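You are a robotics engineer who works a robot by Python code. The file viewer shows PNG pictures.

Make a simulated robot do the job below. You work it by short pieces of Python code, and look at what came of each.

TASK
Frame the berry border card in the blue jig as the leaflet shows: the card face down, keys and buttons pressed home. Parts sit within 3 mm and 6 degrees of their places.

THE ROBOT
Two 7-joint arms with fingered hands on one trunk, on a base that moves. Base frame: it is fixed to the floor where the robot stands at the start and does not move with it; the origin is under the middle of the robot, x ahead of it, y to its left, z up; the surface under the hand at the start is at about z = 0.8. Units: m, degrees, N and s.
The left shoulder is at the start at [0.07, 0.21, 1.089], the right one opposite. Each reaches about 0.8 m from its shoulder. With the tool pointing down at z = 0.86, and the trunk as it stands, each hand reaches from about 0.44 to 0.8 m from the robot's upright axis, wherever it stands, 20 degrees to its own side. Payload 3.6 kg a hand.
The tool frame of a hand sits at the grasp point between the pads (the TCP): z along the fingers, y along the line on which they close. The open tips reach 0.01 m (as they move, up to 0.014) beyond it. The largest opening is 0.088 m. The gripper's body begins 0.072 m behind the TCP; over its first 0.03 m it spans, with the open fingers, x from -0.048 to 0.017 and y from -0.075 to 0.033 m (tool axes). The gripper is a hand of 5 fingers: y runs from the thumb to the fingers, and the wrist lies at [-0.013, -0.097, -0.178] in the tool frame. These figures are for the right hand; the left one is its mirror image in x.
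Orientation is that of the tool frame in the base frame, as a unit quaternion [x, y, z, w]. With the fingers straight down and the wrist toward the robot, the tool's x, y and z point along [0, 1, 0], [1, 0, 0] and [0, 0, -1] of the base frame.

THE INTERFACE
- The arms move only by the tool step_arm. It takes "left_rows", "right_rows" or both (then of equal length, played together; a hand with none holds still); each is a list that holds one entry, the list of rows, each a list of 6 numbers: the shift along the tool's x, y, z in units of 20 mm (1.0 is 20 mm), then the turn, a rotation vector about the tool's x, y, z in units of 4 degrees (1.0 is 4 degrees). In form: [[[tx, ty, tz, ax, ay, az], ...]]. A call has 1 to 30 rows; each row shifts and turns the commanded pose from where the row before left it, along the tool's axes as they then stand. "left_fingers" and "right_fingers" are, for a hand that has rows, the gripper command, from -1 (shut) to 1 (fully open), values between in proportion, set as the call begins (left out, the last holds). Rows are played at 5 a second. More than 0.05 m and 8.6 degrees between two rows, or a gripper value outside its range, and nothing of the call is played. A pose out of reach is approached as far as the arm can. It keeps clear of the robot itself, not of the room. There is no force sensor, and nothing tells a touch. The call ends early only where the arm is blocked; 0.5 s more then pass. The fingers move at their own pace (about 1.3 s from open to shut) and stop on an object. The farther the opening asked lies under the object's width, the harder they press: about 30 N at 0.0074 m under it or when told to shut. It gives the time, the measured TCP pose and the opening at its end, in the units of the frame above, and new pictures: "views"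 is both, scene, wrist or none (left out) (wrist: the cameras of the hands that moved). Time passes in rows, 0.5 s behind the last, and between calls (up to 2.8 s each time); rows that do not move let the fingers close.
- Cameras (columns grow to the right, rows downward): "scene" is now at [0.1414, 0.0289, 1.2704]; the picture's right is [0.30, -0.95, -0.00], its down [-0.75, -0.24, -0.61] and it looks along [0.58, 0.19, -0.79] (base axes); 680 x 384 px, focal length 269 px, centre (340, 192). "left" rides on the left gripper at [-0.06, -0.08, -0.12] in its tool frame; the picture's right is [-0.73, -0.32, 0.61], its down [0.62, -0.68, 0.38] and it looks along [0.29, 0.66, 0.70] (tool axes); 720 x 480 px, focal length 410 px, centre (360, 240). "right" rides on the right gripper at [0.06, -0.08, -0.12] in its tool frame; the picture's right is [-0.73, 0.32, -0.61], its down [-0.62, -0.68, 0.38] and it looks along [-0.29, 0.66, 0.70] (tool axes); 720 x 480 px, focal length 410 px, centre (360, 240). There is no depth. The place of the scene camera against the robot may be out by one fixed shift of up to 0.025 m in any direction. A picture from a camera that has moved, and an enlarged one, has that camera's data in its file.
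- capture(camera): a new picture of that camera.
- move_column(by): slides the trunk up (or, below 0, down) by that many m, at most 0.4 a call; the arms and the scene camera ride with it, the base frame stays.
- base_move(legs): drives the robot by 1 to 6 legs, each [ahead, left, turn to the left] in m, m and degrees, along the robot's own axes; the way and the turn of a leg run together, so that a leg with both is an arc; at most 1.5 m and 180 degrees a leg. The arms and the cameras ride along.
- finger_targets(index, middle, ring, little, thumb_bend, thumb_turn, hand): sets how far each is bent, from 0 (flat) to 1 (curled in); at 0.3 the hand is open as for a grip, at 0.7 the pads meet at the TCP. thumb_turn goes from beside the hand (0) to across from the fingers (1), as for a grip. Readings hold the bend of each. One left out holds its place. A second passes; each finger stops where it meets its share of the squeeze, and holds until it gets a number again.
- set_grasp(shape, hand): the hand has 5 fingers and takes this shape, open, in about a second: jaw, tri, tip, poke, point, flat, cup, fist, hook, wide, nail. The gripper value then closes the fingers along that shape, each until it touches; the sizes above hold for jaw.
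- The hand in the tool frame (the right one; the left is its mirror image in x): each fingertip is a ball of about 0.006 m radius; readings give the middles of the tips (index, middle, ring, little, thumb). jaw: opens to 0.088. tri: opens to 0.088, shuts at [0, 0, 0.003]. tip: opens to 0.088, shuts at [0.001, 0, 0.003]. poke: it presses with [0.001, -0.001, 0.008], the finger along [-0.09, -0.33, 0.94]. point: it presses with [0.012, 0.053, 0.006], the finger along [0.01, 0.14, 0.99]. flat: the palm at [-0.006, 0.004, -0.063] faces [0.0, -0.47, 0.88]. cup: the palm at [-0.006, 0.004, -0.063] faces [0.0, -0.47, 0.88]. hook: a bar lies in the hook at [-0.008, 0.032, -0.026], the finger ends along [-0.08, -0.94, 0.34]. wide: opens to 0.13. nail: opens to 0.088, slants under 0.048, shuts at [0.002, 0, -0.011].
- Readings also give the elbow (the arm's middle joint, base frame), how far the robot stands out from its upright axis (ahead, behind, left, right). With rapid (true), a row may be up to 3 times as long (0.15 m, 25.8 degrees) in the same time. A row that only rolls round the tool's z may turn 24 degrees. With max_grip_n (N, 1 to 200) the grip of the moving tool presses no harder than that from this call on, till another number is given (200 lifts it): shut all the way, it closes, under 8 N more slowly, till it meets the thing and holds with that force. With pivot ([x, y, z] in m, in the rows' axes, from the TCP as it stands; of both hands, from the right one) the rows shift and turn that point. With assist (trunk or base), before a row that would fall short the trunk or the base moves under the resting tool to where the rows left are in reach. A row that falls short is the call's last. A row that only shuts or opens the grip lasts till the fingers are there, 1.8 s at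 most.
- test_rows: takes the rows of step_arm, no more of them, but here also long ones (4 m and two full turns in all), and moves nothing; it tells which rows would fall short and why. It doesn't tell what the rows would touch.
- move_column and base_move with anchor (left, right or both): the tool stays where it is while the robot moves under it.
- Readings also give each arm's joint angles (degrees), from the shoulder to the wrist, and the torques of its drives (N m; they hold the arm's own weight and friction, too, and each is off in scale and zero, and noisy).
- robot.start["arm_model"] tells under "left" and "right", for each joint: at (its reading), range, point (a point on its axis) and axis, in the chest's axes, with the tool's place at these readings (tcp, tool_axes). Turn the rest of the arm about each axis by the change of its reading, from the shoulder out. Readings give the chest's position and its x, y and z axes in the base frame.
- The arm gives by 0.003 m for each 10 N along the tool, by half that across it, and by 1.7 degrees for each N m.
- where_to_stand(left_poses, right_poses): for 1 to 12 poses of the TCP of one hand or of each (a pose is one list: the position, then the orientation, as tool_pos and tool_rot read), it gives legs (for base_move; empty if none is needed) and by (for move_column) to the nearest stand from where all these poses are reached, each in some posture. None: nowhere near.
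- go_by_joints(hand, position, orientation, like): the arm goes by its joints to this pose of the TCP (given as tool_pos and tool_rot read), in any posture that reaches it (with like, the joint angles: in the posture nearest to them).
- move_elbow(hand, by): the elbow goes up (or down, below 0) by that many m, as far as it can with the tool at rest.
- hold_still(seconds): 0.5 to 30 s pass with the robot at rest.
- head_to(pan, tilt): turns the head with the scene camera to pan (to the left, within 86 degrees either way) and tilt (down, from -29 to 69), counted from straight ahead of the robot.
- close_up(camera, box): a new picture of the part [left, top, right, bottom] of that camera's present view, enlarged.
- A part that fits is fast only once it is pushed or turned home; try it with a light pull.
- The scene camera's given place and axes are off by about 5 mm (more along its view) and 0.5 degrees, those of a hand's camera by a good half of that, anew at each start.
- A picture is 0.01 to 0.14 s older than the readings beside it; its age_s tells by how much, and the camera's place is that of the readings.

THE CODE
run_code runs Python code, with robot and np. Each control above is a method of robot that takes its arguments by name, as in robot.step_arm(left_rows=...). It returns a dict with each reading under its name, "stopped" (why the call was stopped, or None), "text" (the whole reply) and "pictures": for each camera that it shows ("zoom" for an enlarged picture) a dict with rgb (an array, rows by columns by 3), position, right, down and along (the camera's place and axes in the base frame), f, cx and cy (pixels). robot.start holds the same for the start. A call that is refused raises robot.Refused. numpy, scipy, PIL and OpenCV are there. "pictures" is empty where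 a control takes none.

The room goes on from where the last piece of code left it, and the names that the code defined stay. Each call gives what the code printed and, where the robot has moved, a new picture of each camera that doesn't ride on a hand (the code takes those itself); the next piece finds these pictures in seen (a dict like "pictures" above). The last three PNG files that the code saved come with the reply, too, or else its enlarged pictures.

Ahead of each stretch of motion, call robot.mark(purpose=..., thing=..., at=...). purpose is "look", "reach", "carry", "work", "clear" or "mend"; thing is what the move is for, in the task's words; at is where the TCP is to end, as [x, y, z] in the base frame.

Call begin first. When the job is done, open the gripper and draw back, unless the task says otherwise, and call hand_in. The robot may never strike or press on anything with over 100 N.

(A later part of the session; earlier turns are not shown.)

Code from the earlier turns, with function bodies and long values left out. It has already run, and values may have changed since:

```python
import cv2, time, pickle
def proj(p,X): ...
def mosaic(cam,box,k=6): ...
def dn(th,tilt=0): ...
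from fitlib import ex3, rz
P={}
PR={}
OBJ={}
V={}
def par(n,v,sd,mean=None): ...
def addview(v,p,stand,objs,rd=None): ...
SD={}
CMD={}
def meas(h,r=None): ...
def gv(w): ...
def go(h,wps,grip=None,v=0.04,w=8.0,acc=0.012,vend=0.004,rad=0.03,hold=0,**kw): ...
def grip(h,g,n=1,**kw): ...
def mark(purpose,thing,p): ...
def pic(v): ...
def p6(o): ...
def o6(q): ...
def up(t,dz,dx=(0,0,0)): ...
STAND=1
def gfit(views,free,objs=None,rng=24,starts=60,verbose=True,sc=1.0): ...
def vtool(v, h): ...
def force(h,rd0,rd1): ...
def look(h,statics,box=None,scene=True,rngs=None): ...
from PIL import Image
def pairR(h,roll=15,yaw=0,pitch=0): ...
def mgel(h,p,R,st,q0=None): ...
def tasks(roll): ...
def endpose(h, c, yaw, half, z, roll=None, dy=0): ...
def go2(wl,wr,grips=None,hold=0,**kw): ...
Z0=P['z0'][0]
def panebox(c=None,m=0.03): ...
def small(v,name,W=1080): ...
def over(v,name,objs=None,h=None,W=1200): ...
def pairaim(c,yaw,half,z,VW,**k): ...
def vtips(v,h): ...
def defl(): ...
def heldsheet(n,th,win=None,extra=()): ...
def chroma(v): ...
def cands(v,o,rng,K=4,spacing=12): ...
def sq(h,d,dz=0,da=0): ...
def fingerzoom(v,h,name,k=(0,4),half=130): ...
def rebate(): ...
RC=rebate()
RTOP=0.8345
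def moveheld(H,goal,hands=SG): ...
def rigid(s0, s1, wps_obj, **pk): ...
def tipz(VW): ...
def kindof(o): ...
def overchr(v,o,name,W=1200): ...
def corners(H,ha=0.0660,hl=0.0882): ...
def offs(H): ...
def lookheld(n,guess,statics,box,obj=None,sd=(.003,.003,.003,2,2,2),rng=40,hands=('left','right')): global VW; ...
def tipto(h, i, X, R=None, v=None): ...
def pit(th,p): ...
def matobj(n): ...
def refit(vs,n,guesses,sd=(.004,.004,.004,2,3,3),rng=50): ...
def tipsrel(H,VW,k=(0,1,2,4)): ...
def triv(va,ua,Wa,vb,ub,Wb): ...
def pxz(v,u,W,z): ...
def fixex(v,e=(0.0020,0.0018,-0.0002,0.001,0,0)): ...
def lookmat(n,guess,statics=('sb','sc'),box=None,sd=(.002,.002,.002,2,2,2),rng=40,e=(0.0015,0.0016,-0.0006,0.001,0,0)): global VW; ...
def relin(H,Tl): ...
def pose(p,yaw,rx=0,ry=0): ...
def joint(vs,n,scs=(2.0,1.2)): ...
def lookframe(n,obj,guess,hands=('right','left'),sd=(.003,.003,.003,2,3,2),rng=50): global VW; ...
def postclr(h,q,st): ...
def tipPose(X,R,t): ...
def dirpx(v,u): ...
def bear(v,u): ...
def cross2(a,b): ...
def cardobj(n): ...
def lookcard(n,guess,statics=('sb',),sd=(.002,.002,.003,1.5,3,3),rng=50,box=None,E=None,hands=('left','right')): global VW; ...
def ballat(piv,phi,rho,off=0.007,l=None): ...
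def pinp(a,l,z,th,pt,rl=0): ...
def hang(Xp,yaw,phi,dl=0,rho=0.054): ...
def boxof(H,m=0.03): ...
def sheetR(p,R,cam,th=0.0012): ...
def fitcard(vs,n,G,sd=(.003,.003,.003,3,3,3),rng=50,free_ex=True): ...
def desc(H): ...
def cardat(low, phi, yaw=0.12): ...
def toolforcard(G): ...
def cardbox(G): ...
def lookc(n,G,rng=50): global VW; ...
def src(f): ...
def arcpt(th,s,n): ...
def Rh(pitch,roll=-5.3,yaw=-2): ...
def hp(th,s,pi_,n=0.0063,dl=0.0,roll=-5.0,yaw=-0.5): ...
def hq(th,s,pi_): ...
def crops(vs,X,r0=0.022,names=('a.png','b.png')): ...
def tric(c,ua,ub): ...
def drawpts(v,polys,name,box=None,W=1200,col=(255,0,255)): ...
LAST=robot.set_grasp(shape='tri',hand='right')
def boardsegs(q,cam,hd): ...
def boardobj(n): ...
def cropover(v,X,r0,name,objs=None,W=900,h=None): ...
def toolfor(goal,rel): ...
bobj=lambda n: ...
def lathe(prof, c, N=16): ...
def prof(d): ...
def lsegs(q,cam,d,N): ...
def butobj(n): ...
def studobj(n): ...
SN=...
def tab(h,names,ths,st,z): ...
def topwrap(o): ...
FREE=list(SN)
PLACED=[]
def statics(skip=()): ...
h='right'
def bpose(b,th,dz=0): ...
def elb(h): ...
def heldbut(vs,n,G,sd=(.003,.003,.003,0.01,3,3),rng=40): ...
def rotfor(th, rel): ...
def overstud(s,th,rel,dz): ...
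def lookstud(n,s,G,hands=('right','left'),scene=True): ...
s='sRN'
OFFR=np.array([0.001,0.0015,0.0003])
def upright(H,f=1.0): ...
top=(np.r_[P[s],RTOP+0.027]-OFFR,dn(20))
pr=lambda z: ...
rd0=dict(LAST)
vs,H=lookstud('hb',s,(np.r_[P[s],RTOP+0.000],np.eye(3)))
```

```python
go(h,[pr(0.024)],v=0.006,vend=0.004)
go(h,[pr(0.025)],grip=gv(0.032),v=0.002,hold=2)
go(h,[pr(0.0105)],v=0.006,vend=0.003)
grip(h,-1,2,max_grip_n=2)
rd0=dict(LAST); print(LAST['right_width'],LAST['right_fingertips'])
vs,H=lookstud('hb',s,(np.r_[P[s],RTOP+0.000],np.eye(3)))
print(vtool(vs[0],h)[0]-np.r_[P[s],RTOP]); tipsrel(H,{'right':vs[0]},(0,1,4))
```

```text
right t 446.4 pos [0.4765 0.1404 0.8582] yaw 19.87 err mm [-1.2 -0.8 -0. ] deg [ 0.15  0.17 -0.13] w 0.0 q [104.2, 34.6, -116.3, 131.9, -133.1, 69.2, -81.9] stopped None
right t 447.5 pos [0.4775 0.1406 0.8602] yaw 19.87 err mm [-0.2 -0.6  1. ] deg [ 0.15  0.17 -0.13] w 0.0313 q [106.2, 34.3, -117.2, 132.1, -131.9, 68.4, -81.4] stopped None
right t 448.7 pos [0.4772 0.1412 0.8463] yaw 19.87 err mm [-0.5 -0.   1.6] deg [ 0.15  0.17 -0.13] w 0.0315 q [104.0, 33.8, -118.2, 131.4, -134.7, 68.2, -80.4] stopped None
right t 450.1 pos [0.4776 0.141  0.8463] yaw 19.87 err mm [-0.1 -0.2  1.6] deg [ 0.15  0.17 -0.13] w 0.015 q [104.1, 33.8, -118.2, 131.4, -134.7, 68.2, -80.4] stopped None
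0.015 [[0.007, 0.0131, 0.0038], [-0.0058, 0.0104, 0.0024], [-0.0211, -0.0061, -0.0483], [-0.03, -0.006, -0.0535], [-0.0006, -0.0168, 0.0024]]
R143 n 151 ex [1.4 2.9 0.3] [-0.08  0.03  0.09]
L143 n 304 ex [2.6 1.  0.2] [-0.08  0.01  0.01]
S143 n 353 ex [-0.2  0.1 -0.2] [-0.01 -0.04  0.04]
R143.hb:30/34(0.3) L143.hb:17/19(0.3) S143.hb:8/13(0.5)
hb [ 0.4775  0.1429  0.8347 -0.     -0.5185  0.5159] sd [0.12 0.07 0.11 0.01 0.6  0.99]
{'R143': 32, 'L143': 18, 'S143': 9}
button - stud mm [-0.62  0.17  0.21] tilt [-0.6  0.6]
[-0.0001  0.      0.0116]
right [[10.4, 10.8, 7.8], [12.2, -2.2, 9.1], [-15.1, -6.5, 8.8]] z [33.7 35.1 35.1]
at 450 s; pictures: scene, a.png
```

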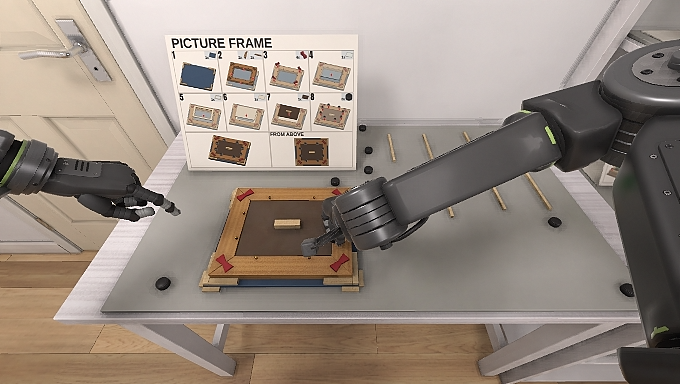

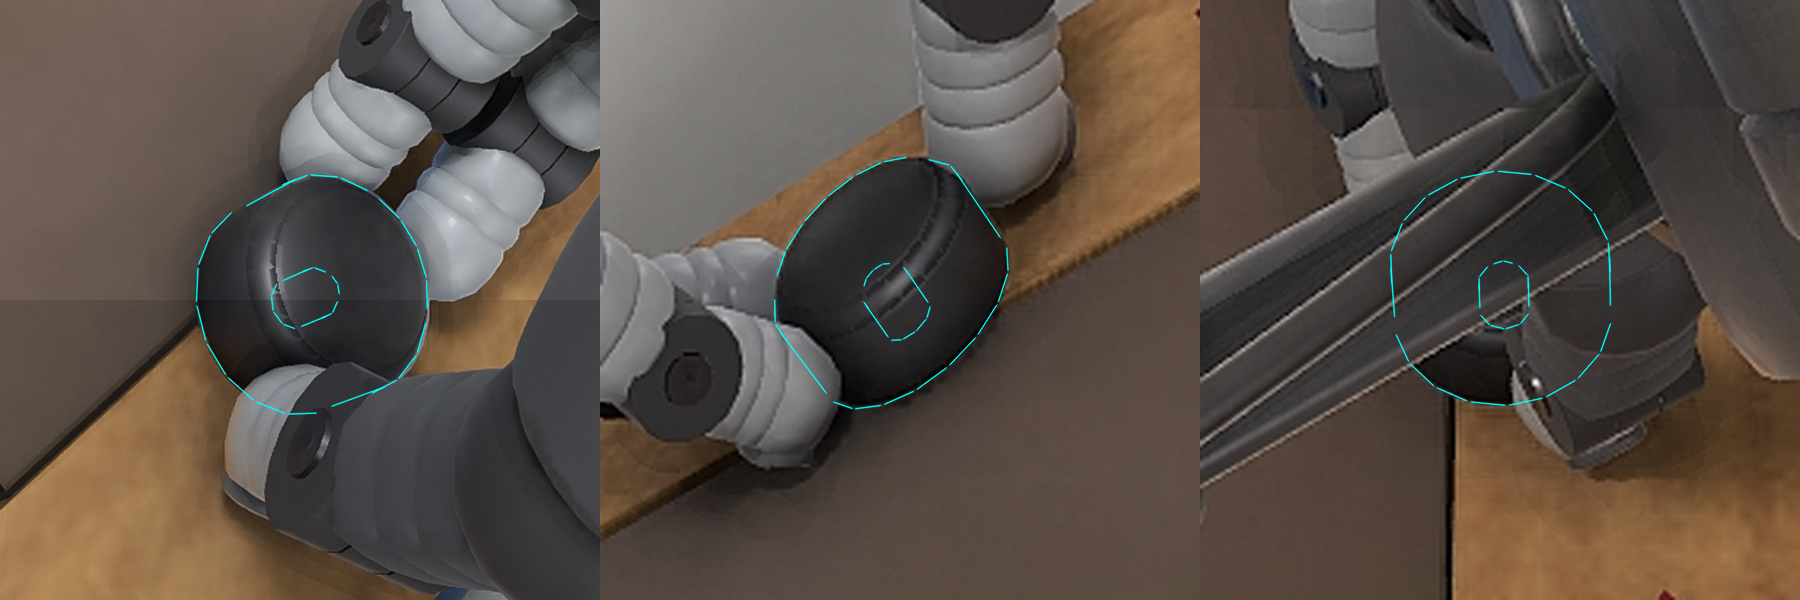

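```python
go(h,[pr(0.0147)],v=0.002,vend=0.002)
print('force',force(h,rd0,LAST),LAST['right_width'])
vs,H=lookstud('hb',s,(np.r_[P[s],RTOP+0.001],np.eye(3)))
print(vtool(vs[0],h)[0]-np.r_[P[s],RTOP]); tipsrel(H,{'right':vs[0]},(0,1,4))
over(vs[1],'b.png')
```

```text
right t 451.2 pos [0.4786 0.1406 0.849 ] yaw 19.87 err mm [ 0.9 -0.6  0.1] deg [ 0.15  0.17 -0.13] w 0.0151 q [104.5, 33.9, -117.9, 131.6, -134.1, 68.3, -80.6] stopped None
force [-0.2 -1.2  4.1] 0.0151
R144 n 159 ex [ 0.8  2.5 -1. ] [-0.1   0.13  0.04]
L144 n 300 ex [2.3 0.5 0.5] [ 0.02 -0.02  0.07]
S144 n 352 ex [-0.2  0.1 -0.1] [-0.02 -0.04  0.04]
R144.hb:30/34(0.4) L144.hb:17/19(0.5) S144.hb:11/15(1.0)
hb [ 0.4776  0.1429  0.8365 -0.      1.1896 -0.4615] sd [0.12 0.07 0.1  0.01 0.62 0.95]
{'R144': 32, 'L144': 18, 'S144': 15}
button - stud mm [-0.58  0.23  2.03] tilt [ 1.2 -0.1]
[ 0.0001 -0.0009  0.0129]
right [[10.6, 10.1, 6.8], [12.5, -2.8, 8.4], [-14.8, -6.8, 9.0]] z [34.9 36.3 36.7]
at 451 s; pictures: scene, a.png, b.png
```

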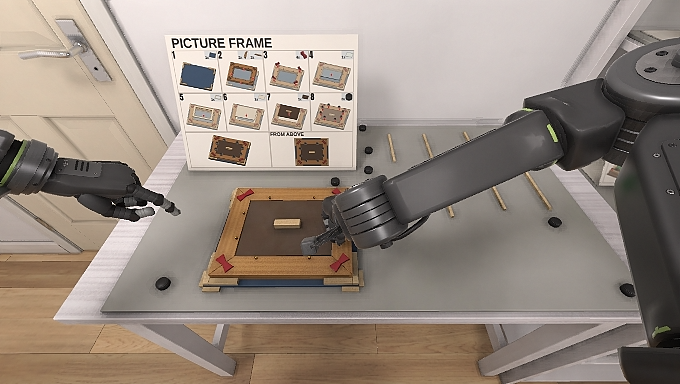

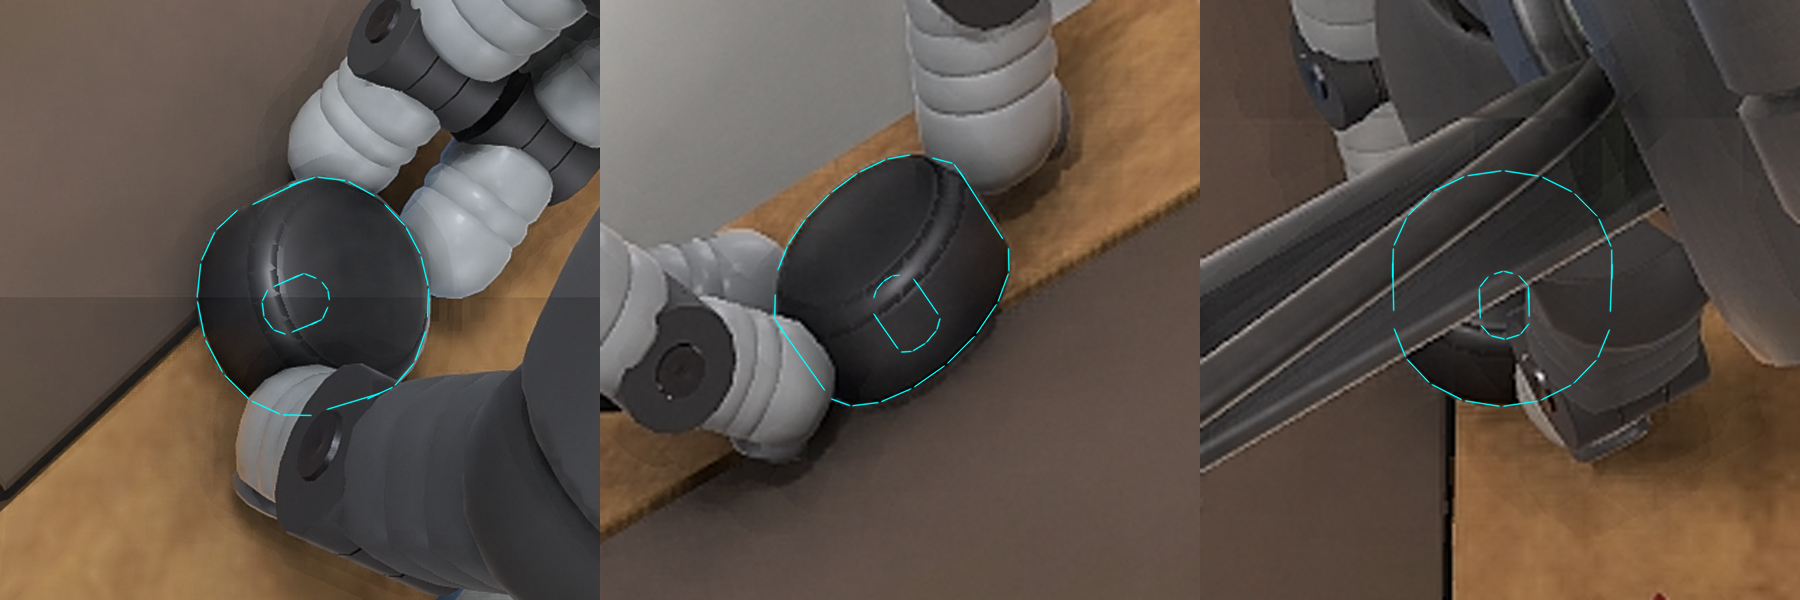

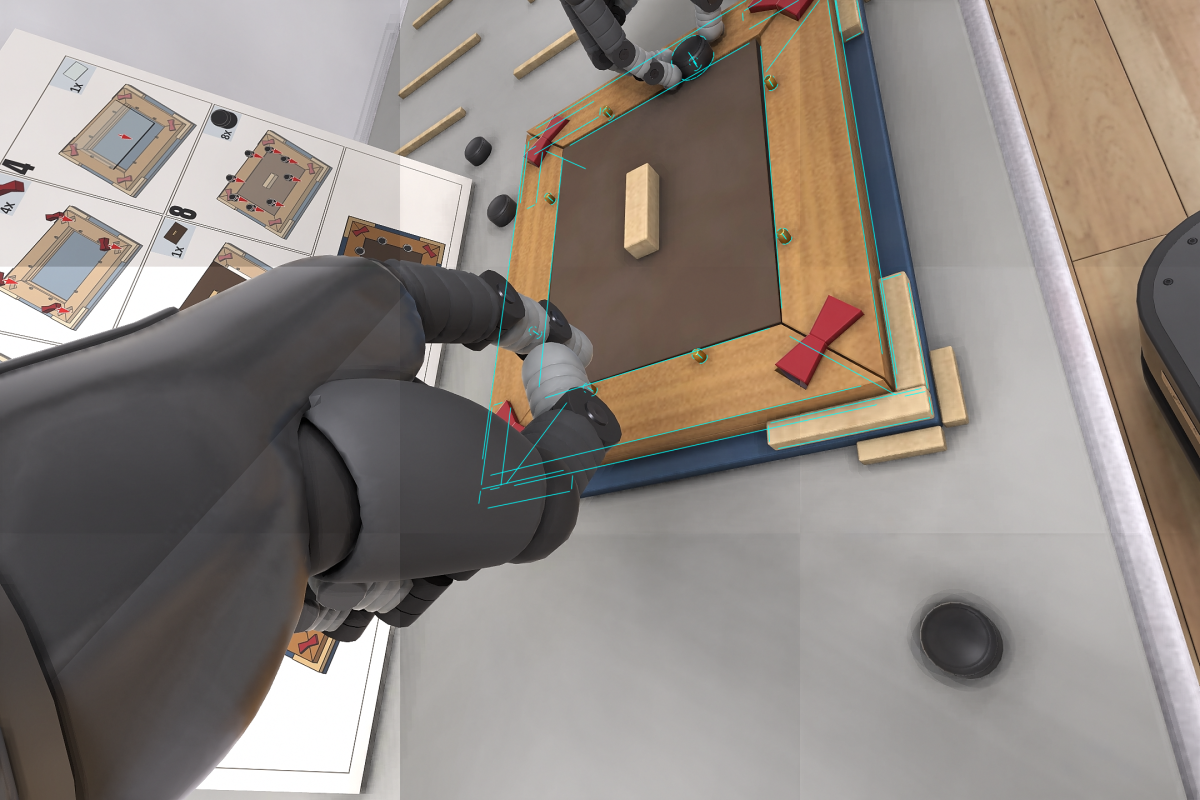

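```python
a=V['L143']['rgb'][0:330,900:1600]; b=V['L144']['rgb'][0:330,900:1600]
d=np.clip(128+2*(a.astype(int)-b),0,255).astype(np.uint8)
Image.fromarray(cv2.resize(np.vstack([a,b,d]),None,fx=1.5,fy=1.5,interpolation=cv2.INTER_CUBIC)).save('a.png')
a=V['S143']['rgb']; b=V['S144']['rgb']; m=min(a.shape[0],b.shape[0]); n=min(a.shape[1],b.shape[1])
Image.fromarray(np.clip(128+2*(a[:m,:n].astype(int)-b[:m,:n]),0,255).astype(np.uint8)).save('b.png')
```

```text
at 451 s; pictures: a.png, b.png
```

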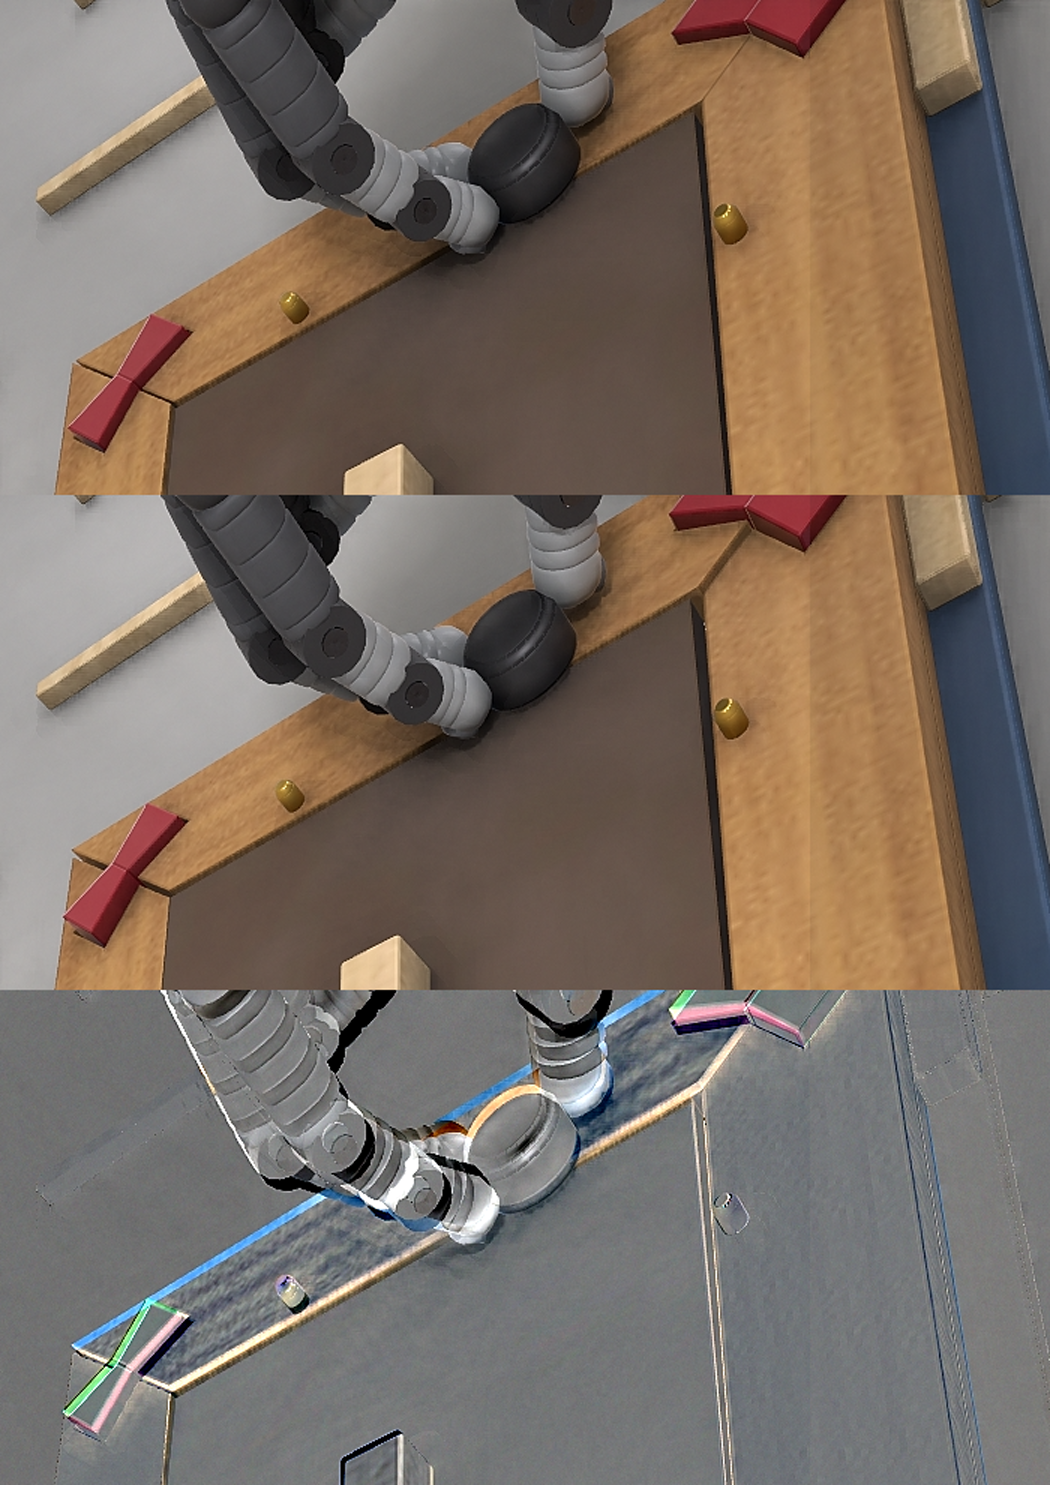

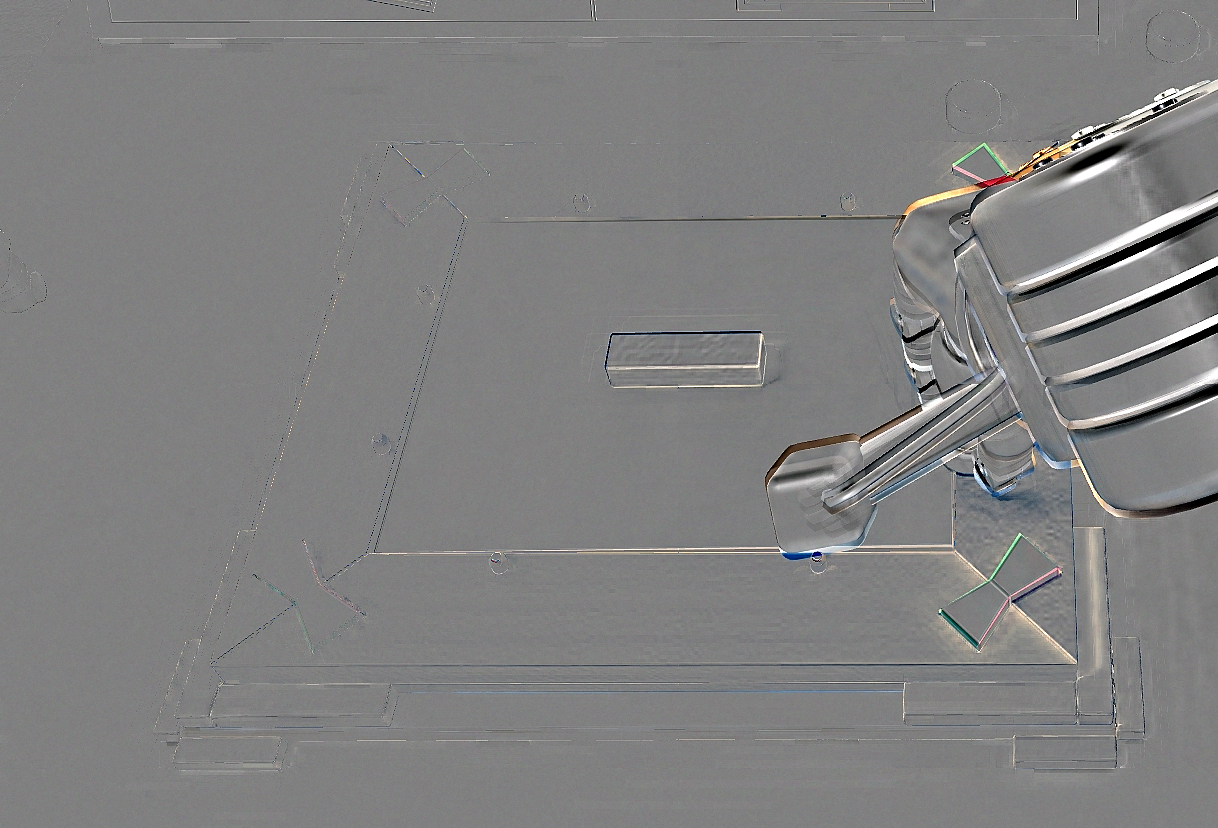

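```python
go(h,[pr(0.0098)],v=0.002,vend=0.002)
mark('clear','button',pr(0.035)[0])
go(h,[pr(0.0112)],grip=gv(0.034),v=0.002,hold=1,max_grip_n=9)
go(h,[pr(0.035)],v=0.012)
par('pRN',[P[s][0],P[s][1],RTOP,0,0,0],[0.001,0.001,0.001,0.01,1,1]); OBJ['pRN']=butobj('pRN'); FREE.remove(s)
vs,H=lookstud('pRN',s,(np.r_[P[s],RTOP],np.eye(3))); PLACED.append('pRN')
a=V['L143']['rgb'][0:330,900:1600]; b=V[vs[1]]['rgb'][0:330,900:1600]
d=np.clip(128+2*(a.astype(int)-b),0,255).astype(np.uint8)
Image.fromarray(cv2.resize(np.vstack([b,d]),None,fx=1.5,fy=1.5,interpolation=cv2.INTER_CUBIC)).save('b.png')
over(vs[0],'c.png',objs=['pRN'])
```

```text
right t 452.1 pos [0.478  0.1411 0.8447] yaw 19.87 err mm [ 0.3 -0.1  0.7] deg [ 0.15  0.17 -0.13] w 0.0132 q [103.9, 33.8, -118.2, 131.4, -134.8, 68.3, -80.4] stopped None
right t 453.1 pos [0.478  0.1405 0.8462] yaw 19.87 err mm [ 0.4 -0.7  0.8] deg [ 0.15  0.17 -0.13] w 0.0273 q [104.1, 33.9, -118.1, 131.5, -134.6, 68.3, -80.5] stopped None
right t 454.3 pos [0.4769 0.1414 0.8695] yaw 19.87 err mm [-0.7  0.2  0.3] deg [ 0.15  0.17 -0.13] w 0.0343 q [107.1, 34.7, -116.0, 132.4, -130.0, 68.9, -82.3] stopped None
R145 n 168 ex [ 1.3  2.2 -1. ] [-0.06  0.06  0.1 ]
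L145 n 306 ex [2.6 1.1 0.1] [-0.11  0.02  0.03]
S145 n 341 ex [-0.  -0.1 -0.1] [ 0.01 -0.01  0.03]
R145.pRN:31/31(0.4) L145.pRN:20/20(0.3) S145.pRN:12/15(0.7)
pRN [ 0.4773  0.1429  0.8348 -0.      0.3491  0.2859] sd [0.11 0.07 0.11 0.01 0.63 1.04]
{'R145': 32, 'L145': 19, 'S145': 13}
button - stud mm [-0.86  0.23  0.33] tilt [0.6 0.4]
at 454 s; pictures: scene, a.png, b.png, c.png
```

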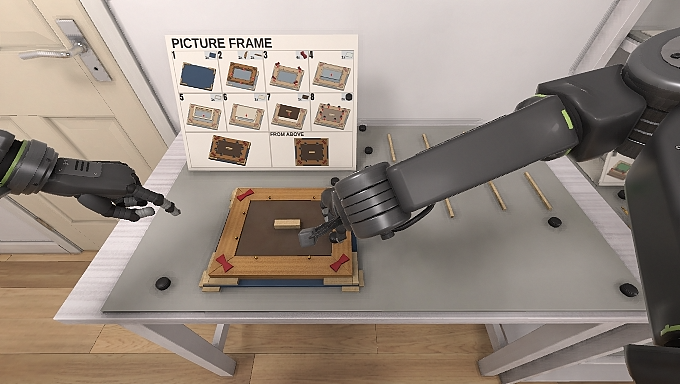

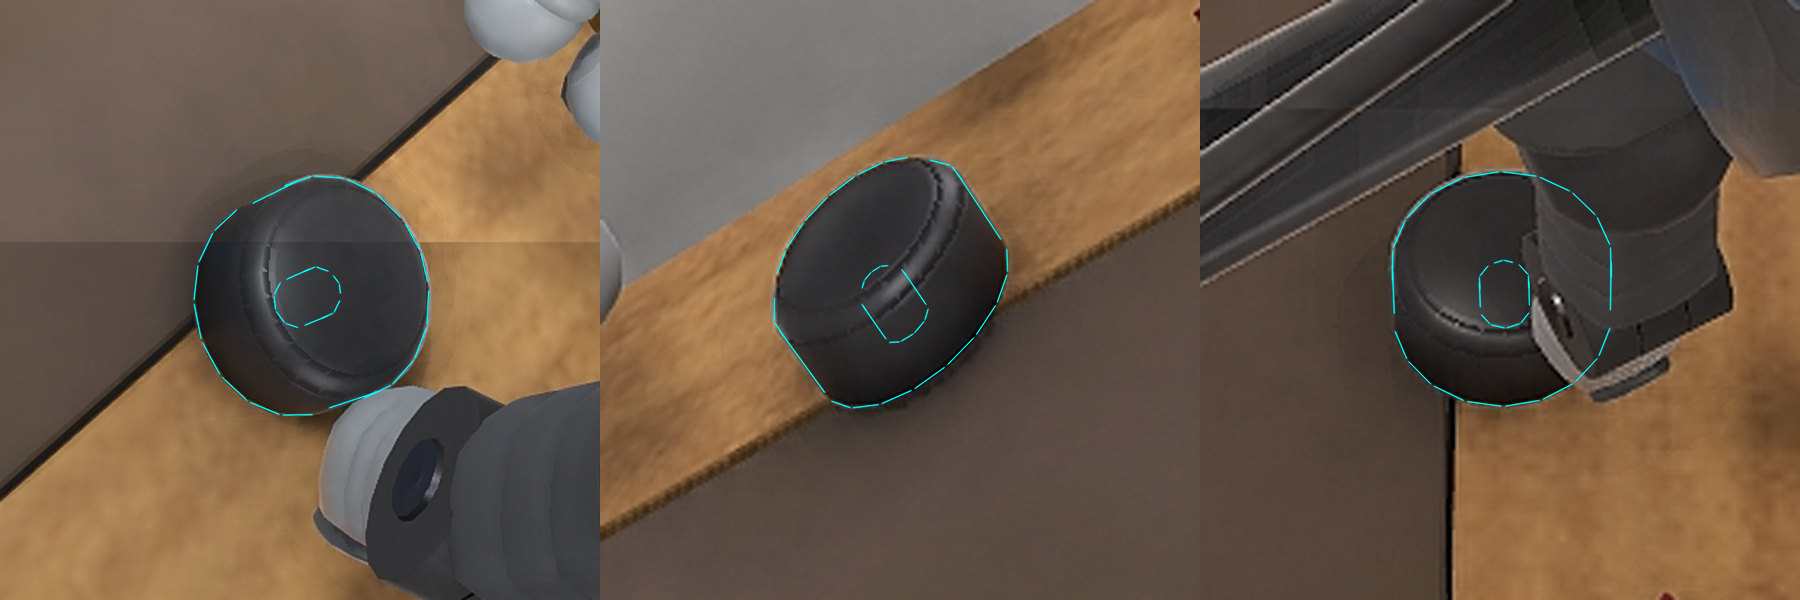

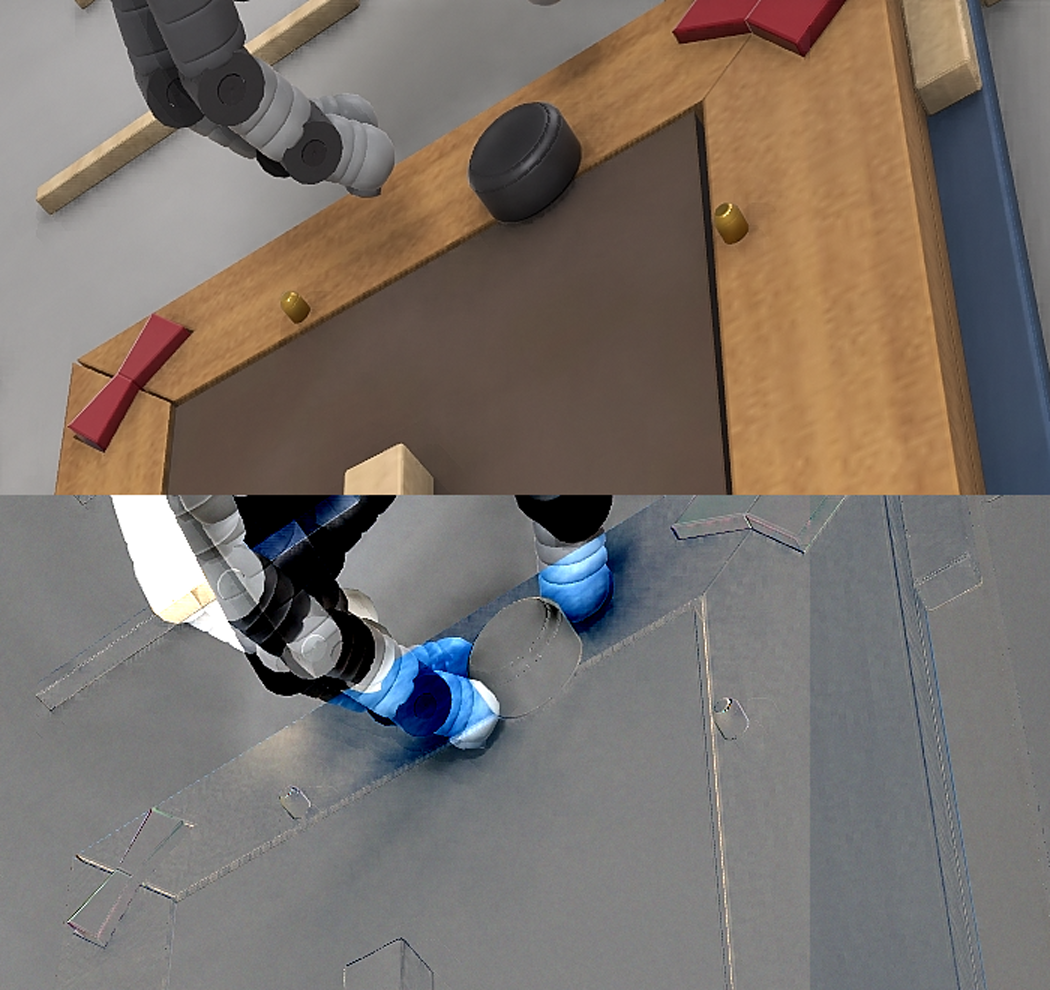

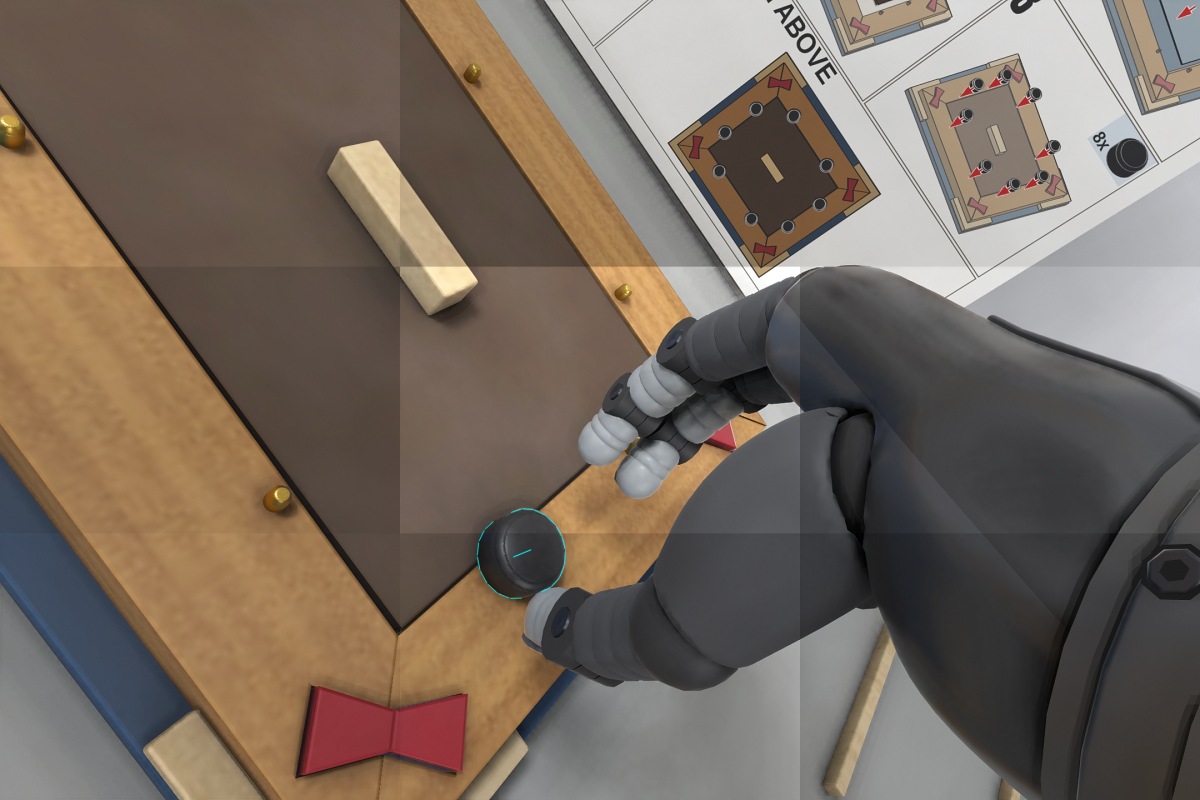

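```python
print([(k,(P[k][2]-RTOP).round(4)) for k in P if k.startswith('hk')])
KC={'NR':np.r_[RC+[-0.081,-0.1035],RTOP],'NL':np.r_[RC+[-0.081,0.1035],RTOP],'FL':np.r_[RC+[0.081,0.1035],RTOP],'FR':np.r_[RC+[0.081,-0.1035],RTOP]}
ims=[cropover(v,KC[k],0.028,None,[],W=600) for v,k in [('R37','NL'),('L38','NL'),('R33','NR')]]
Image.fromarray(np.hstack(ims)).save('a.png')
z=robot.close_up(camera='right',box=[395,25,535,175]); a=np.asarray(z['pictures']['zoom']['rgb'])
addview('tmpL',mosaic('scene',[200,125,260,172],6),STAND,[])
Image.fromarray(cv2.resize(V['tmpL']['rgb'],None,fx=3,fy=3,interpolation=cv2.INTER_CUBIC)).save('b.png')
```

```text
[('hk4', np.float64(0.0082)), ('hk4b', np.float64(0.0008)), ('hk4c', np.float64(-0.0025)), ('hk4d', np.float64(-0.0112)), ('hk4e', np.float64(-0.0115)), ('hk41', np.float64(0.0079)), ('hk42', np.float64(0.0011)), ('hk43', np.float64(-0.0014)), ('hk44', np.float64(-0.0116)), ('hk47', np.float64(0.0025)), ('hk48', np.float64(0.0026)), ('hk49', np.float64(0.0012)), ('hk50', np.float64(-0.0059)), ('hk51', np.float64(-0.0101)), ('hk52', np.float64(-0.0116)), ('hk53', np.float64(-0.0087)), ('hk54', np.float64(0.0022)), ('hk55', np.float64(-0.0057)), ('hk56', np.float64(-0.0032)), ('hk57', np.float64(-0.0061)), ('hk58', np.float64(-0.0089)), ('hk59', np.float64(-0.0108)), ('hk60', np.float64(-0.0111)), ('hk63', np.float64(0.0047)), ('hk64', np.float64(0.0013)), ('hk65', np.float64(-0.0033)), ('hk66', np.float64(-0.0113)), ('hk69', np.float64(0.0071)), ('hk70', np.float64(0.0011)), ('hk71', np.float64(-0.0025)), ('hk72', np.float64(-0.0112))]
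at 454 s; pictures: a.png, b.png
```

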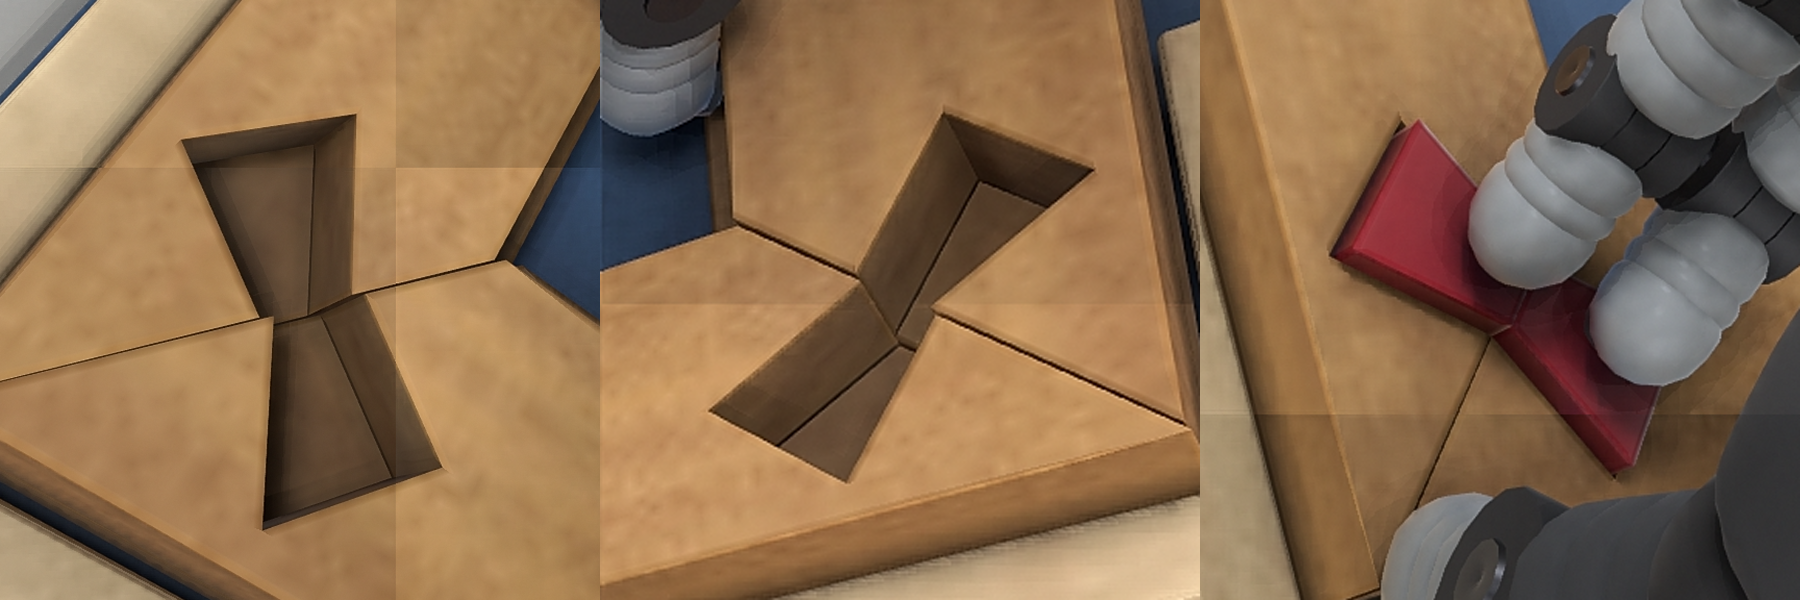

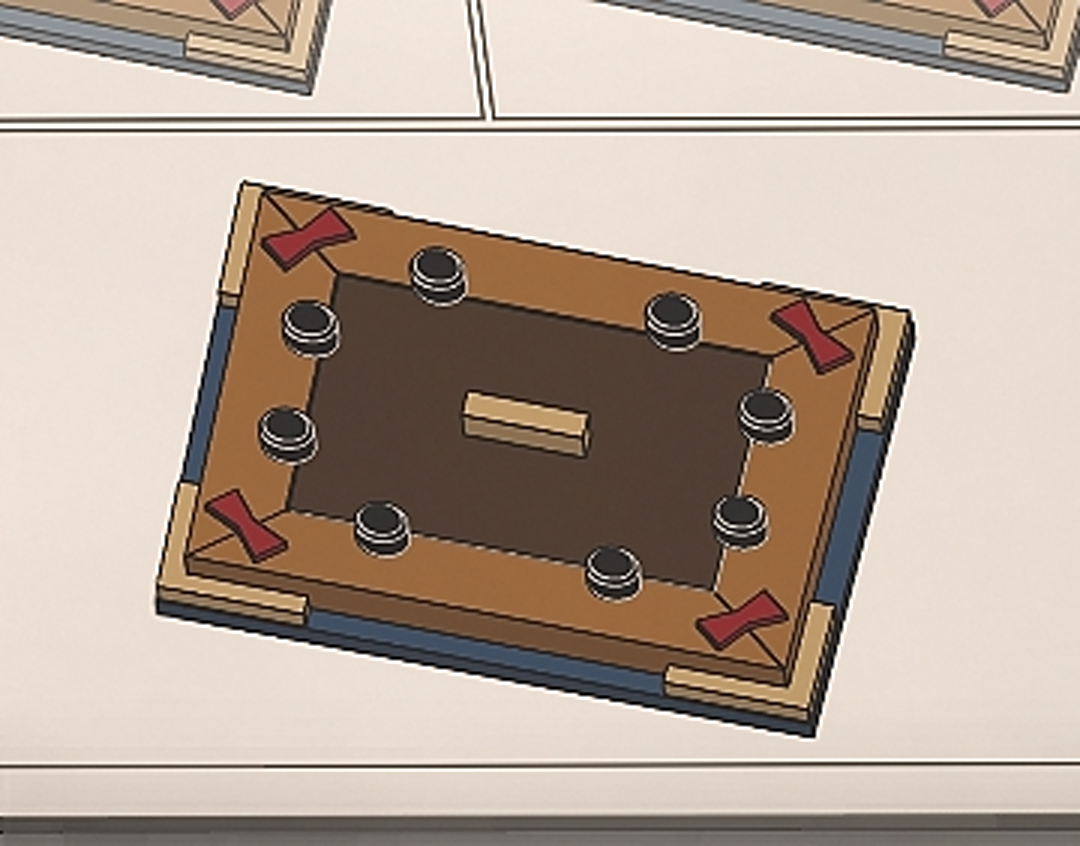

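```python
def cropinfo(v,X,r0):
    pc=pic(v); u=proj(pc,np.array(X)[None])[0]; r=int(r0*pc['f']/((np.array(X)-pc['position'])@pc['along'])); Hh,Wd=pc['rgb'].shape[:2]
    return int(np.clip(u[0]-r,0,Wd-2*r)),int(np.clip(u[1]-r,0,Hh-2*r)),2*r,Wd
for v,ut,ub in [('R37',(356,114),(315,147)),('R37',(442,467),(393,478)),('L38',(345,107),(379,181)),('L38',(258,275),(297,343))]:
    x0,y0,n,Wd=cropinfo(v,KC['NL'],0.028); f=lambda u:(x0+u[0]*n/600,y0+u[1]*n/600)
    Xt=pxz(v,f(ut),Wd,RTOP); zs=np.arange(0.005,0.018,0.0001); e=[np.linalg.norm(pxz(v,f(ub),Wd,RTOP-z)[:2]-Xt[:2]) for z in zs]
    print(v,'depth',zs[np.argmin(e)]*1000,'res',min(e)*1000)
```

```text
R37 depth 11.900000000000018 res 0.2937680186396187
R37 depth 11.500000000000018 res 0.097666796759404
L38 depth 12.300000000000018 res 0.3378377966269025
L38 depth 12.400000000000018 res 0.18943312698062528
at 454 s; pictures: none, as the robot has not moved
```

```python
SR={'sNL':('fC',1),'sNR':('fC',-1),'sFL':('fD',-1),'sFR':('fD',1),'sLN':('fA',-1),'sLF':('fA',1),'sRN':('fB',1),'sRF':('fB',-1)}
par('sl',[0.0315,0.048,0.030],[0.0003,0.0003,0.0003])
def studxy(n,Q=None):
    Q=Q or P; r,sg=SR[n]; q=Q[r]; return q[:2]+(rz(q[2])@[Q['sl'][0],sg*Q['sl'][1 if r in('fC','fD') else 2],0])[:2]
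for n in SN: print(n,((studxy(n)-P[n])*1000).round(2))
```

```text
sNL [-0.12  0.21]
sNR [-0.    0.18]
sFL [ 0.01 -0.06]
sFR [ 0.09 -0.03]
sLN [-0.04  0.07]
sLF [-0.03  0.03]
sRN [0.21 0.06]
sRF [0.11 0.  ]
at 454 s; pictures: none, as the robot has not moved
```

```python
def studobj2(n): return ([SR[n][0],'sl','std'],lambda P,cam:lsegs(np.r_[studxy(n,P),RTOP,0,0,0],cam,P['std'],10),3.0,None)
for n in SN: OBJ[n]=studobj2(n)
# mount of each hand camera from pairs at rest
MNT={}
for h_,v in (('right','R130'),('left','L145')):
    p,R=meas(h_,V[v]['rd']); MNT[h_]=(R.T@(V[v]['p0']-p),R.T@V[v]['R0']); print(h_,MNT[h_][0].round(4)); print(MNT[h_][1].round(3))
for v in ['R137','R138','R139','R140','R141','R143','R145']:
    p,R=meas('right',V[v]['rd']); print(v,(R.T@(V[v]['p0']-p)*1000).round(1))
for v,ref in [('R137',(1.06,-0.89,9.94)),('R138',(0.09,0.31,7.31)),('R139',(-0.21,0.57,1.11)),('R140',(0.06,0.62,1.58)),('R145',(-0.86,0.23,0.33))]:
    G=(np.r_[P['sRN'],RTOP]+np.array(ref)/1000,np.eye(3)); par('tt',p6(G),(.002,.002,.002,.01,3,3)); OBJ['tt']=butobj('tt'); V[v]['objs'].append('tt'); gfit([v],['tt'],['tt'],10,10,verbose=False); V[v]['objs'].remove('tt')
    print(v,((P['tt'][:3]-G[0])*1000).round(2),P['tt'][4:].round(1),(SD['tt'][:3]*1000).round(2))
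```

```text
right [ 0.0594 -0.0783 -0.1198]
[[-0.725 -0.624 -0.291]
 [ 0.324 -0.682  0.656]
 [-0.608  0.382  0.697]]
left [-0.0602 -0.0787 -0.1187]
[[-0.725  0.626  0.289]
 [-0.326 -0.68   0.657]
 [ 0.607  0.382  0.697]]
R137 [  58.9  -78.9 -120.5]
R138 [  59.1  -80.1 -118.1]
R139 [  61.   -78.8 -120. ]
R140 [  59.3  -78.9 -119.8]
R141 [  59.2  -80.4 -119.3]
R143 [  59.4  -79.5 -118.9]
R145 [  59.7  -79.1 -121.1]
R137 [ 0.22 -0.07 -0.24] [-0.1  3.5] [0.63 0.16 0.67]
R138 [ 0.77 -0.14 -0.74] [ 0.5 -0.1] [0.56 0.14 0.53]
R139 [ 0.15 -0.02 -0.13] [0.7 0.6] [0.68 0.16 0.64]
R140 [ 0.77 -0.24 -0.84] [ 0.1 -0.6] [0.33 0.11 0.38]
R145 [ 0.31 -0.04 -0.38] [0.9 0.1] [0.35 0.11 0.42]
at 454 s; pictures: none, as the robot has not moved
```

```python
MT={'right':(np.array([0.0595,-0.0793,-0.1197]),MNT['right'][1]),'left':(np.array([-0.0597,-0.0793,-0.1195]),MNT['left'][1])}
def vtool(v,h):
    R=V[v]['R0']@MT[h][1].T; p=V[v]['p0']-R@MT[h][0]; e=P['ex_'+v]; c=V[v]['p0']; Re=ex3(e[3:]); p=c+e[:3]+Re@(p-c); R=Re@R
    g=P['g%d'%V[v]['stand']]; o=V[v]['org']; Rg=ex3(g[3:]); return o+Rg@(p-o)+g[:3],Rg@R
for v,ref in [('R136',None),('R137',(1.06,-0.89,9.94)),('R138',(0.09,0.31,7.31)),('R139',(-0.21,0.57,1.11)),('R143',(-0.62,0.17,0.21)),('R144',(-0.58,0.23,2.03))]:
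    X=np.array([0.5198,0.0546,0.8089]) if ref is None else np.r_[P['sRN'],RTOP]+np.array(ref)/1000
    p,R=vtool(v,'right'); print(v,(R.T@(X-p)*1000).round(1))
RAILS=['fA','fB','fC','fD']
def lookall(n,s,G,hands=('right','left'),rails=True,name='a.png',skip=()):
    vs=look(list(hands),statics(skip))
    fr=[]
    if n: H=heldbut(vs,n,G); fr=[n]
    for v in vs: PR['ex_'+v]=(P['ex_'+v].copy(),np.array([0.0002 if v[0]=='S' else 0.0005]*3+[0.0005 if v[0]=='S' else 0.001]*3))
    if rails:
        for r in RAILS: PR[r]=(P[r].copy(),np.array([0.0004,0.0004,0.15]))
        old=np.array([P[r] for r in RAILS]); fr=fr+RAILS
        for b in PLACED: PR[b]=(P[b].copy(),np.array([0.0004,0.0004,0.0003,0.01,0.3,0.3]))
        fr=fr+PLACED
    gfit(vs,fr+['ex_'+v for v in vs],None,8,20,verbose=False)
    if rails: print('rails moved',((np.array([P[r] for r in RAILS])-old)*[1e3,1e3,1]).round(1).tolist())
    if not n: return vs,None
    H=o6(P[n]); print({v:len(V[v]['E'].get(n,[[]])[0]) for v in vs})
    print('button - stud mm',((H[0]-np.r_[studxy(s),RTOP])*1000).round(2),'tilt',P[n][4:].round(1))
    p,R=vtool(vs[0],hands[0]); print('rel',(R.T@(H[0]-p)*1000).round(1),'true-cmd',((p-CMD[hands[0]][0])*1000).round(1))
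    Image.fromarray(np.hstack([cropover(v,H[0]+[0,0,0.002],0.03,None,[n,s],W=500) for v in vs])).save(name)
    return vs,H
vs,_=lookall(None,None,None)
for n in SN: print(n,((studxy(n)-P[n])*1000).round(2))
print(P['pRN'][:2]-studxy('sRN'))
```

```text
R136 [ 0.2 -2.  10.6]
R137 [ 0.3 -1.5 10.8]
R138 [ 0.4 -1.5 10.8]
R139 [ 0.3 -1.4 10.6]
R143 [ 0.5 -0.3 10.8]
R144 [ 0.4 -0.4 11.9]
R146 n 204 ex [ 1.4  2.2 -0.8] [-0.05  0.11  0.08]
L146 n 326 ex [ 2.5  1.1 -0.1] [-0.12  0.    0.04]
S146 n 353 ex [-0.1  0.  -0.1] [ 0.   -0.01  0.03]
rails moved [[0.2, 0.1, -0.0], [-0.6, 0.1, 0.1], [0.1, -0.1, -0.2], [0.1, -0.1, -0.0]]
sNL [0.09 0.01]
sNR [-0.05 -0.01]
sFL [ 0.16 -0.13]
sFR [ 0.2  -0.11]
sLN [0.16 0.13]
sLF [0.18 0.07]
sRN [-0.47  0.09]
sRF [-0.56  0.09]
[-0.0004  0.0001]
at 454 s; pictures: 3253_zoom.png, 3254_zoom.png, 3255_zoom.png
```

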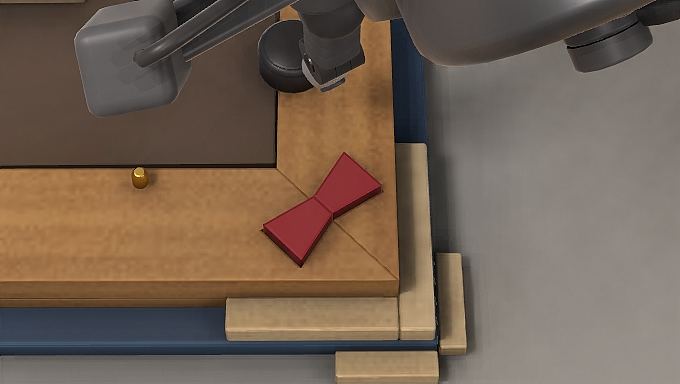

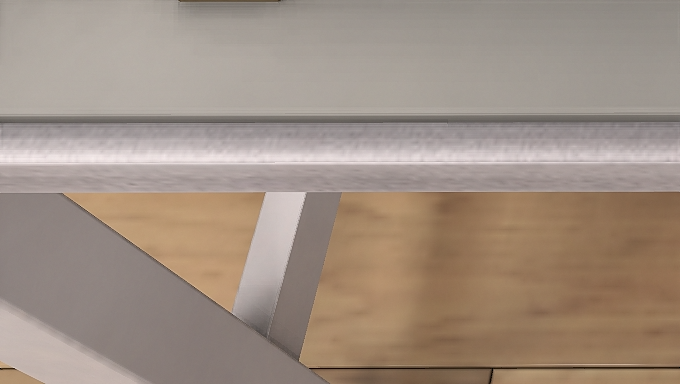

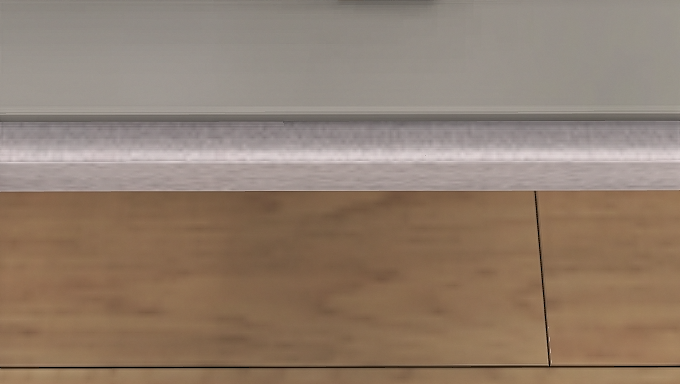

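```python
RELB={'right':np.array([0.0003,-0.0015,0.0122]),'left':np.array([-0.0003,-0.0015,0.0122])}
def gpose(h,b,th,dz=0):
    R=dn(th); return np.r_[P[b][:2],Z0+dz]-R@RELB[h],R
def lookpick(h,b,st):
    vs=look([h],[],scene=False); v=vs[0]; V[v]['objs']=list(st)
    PR['ex_'+v]=(np.array(EXM[h]),np.array([0.0015,0.0015,0.0008]+[0.0015]*3)); P['ex_'+v]=np.array(EXM[h]); gfit([v],['ex_'+v],None,36,120)
    print('ex',(P['ex_'+v][:3]*1000).round(1),np.degrees(P['ex_'+v][3:]).round(2),'sd',(SD['ex_'+v][:3]*1000).round(2))
    p,R=vtool(v,h); print('tool-button',((p-np.r_[P[b][:2],Z0])*1000).round(1),'true-cmd',((p-CMD[h][0])*1000).round(1))
    over(v,'a.png',h=h,W=900); return v
EXM={'right':[0.0016,0.0025,-0.0002,-0.001,0.002,0.0007],'left':[0.0015,0.0008,0.0003,-0.002,0,0]}
b='b4'; th=0; tg=gpose(h,b,th,0.015); mark('reach','button',gpose(h,b,th)[0])
go(h,[(np.array([0.60,0.068,RTOP+0.036]),dn(6)),up(tg,0.012,(-0.012,0,0)),tg],v=0.035,rad=0.04)
v=lookpick(h,b,['b4','b5','b6','b2','jig2','wB','wD'])
```

```text
right t 456.7 pos [0.6926 0.0608 0.8368] yaw -0.25 err mm [-0.3 -0.8  1. ] deg [-0.16  0.02 -0.25] w 0.0343 q [100.0, 33.6, -118.0, 88.3, -120.0, 54.1, -101.1] stopped None
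R147.b4:29/36(0.5) R147.b5:15/17(0.5) R147.b6:7/8(0.6) R147.b2:46/51(0.5) R147.jig2:27/30(0.9)
ex [ 1.4  2.7 -0.2] [-0.04  0.24  0.03] sd [0.11 0.14 0.09]
tool-button [ 1.9  0.8 28.2] true-cmd [0.4 1.1 1. ]
at 457 s; pictures: scene, a.png
```

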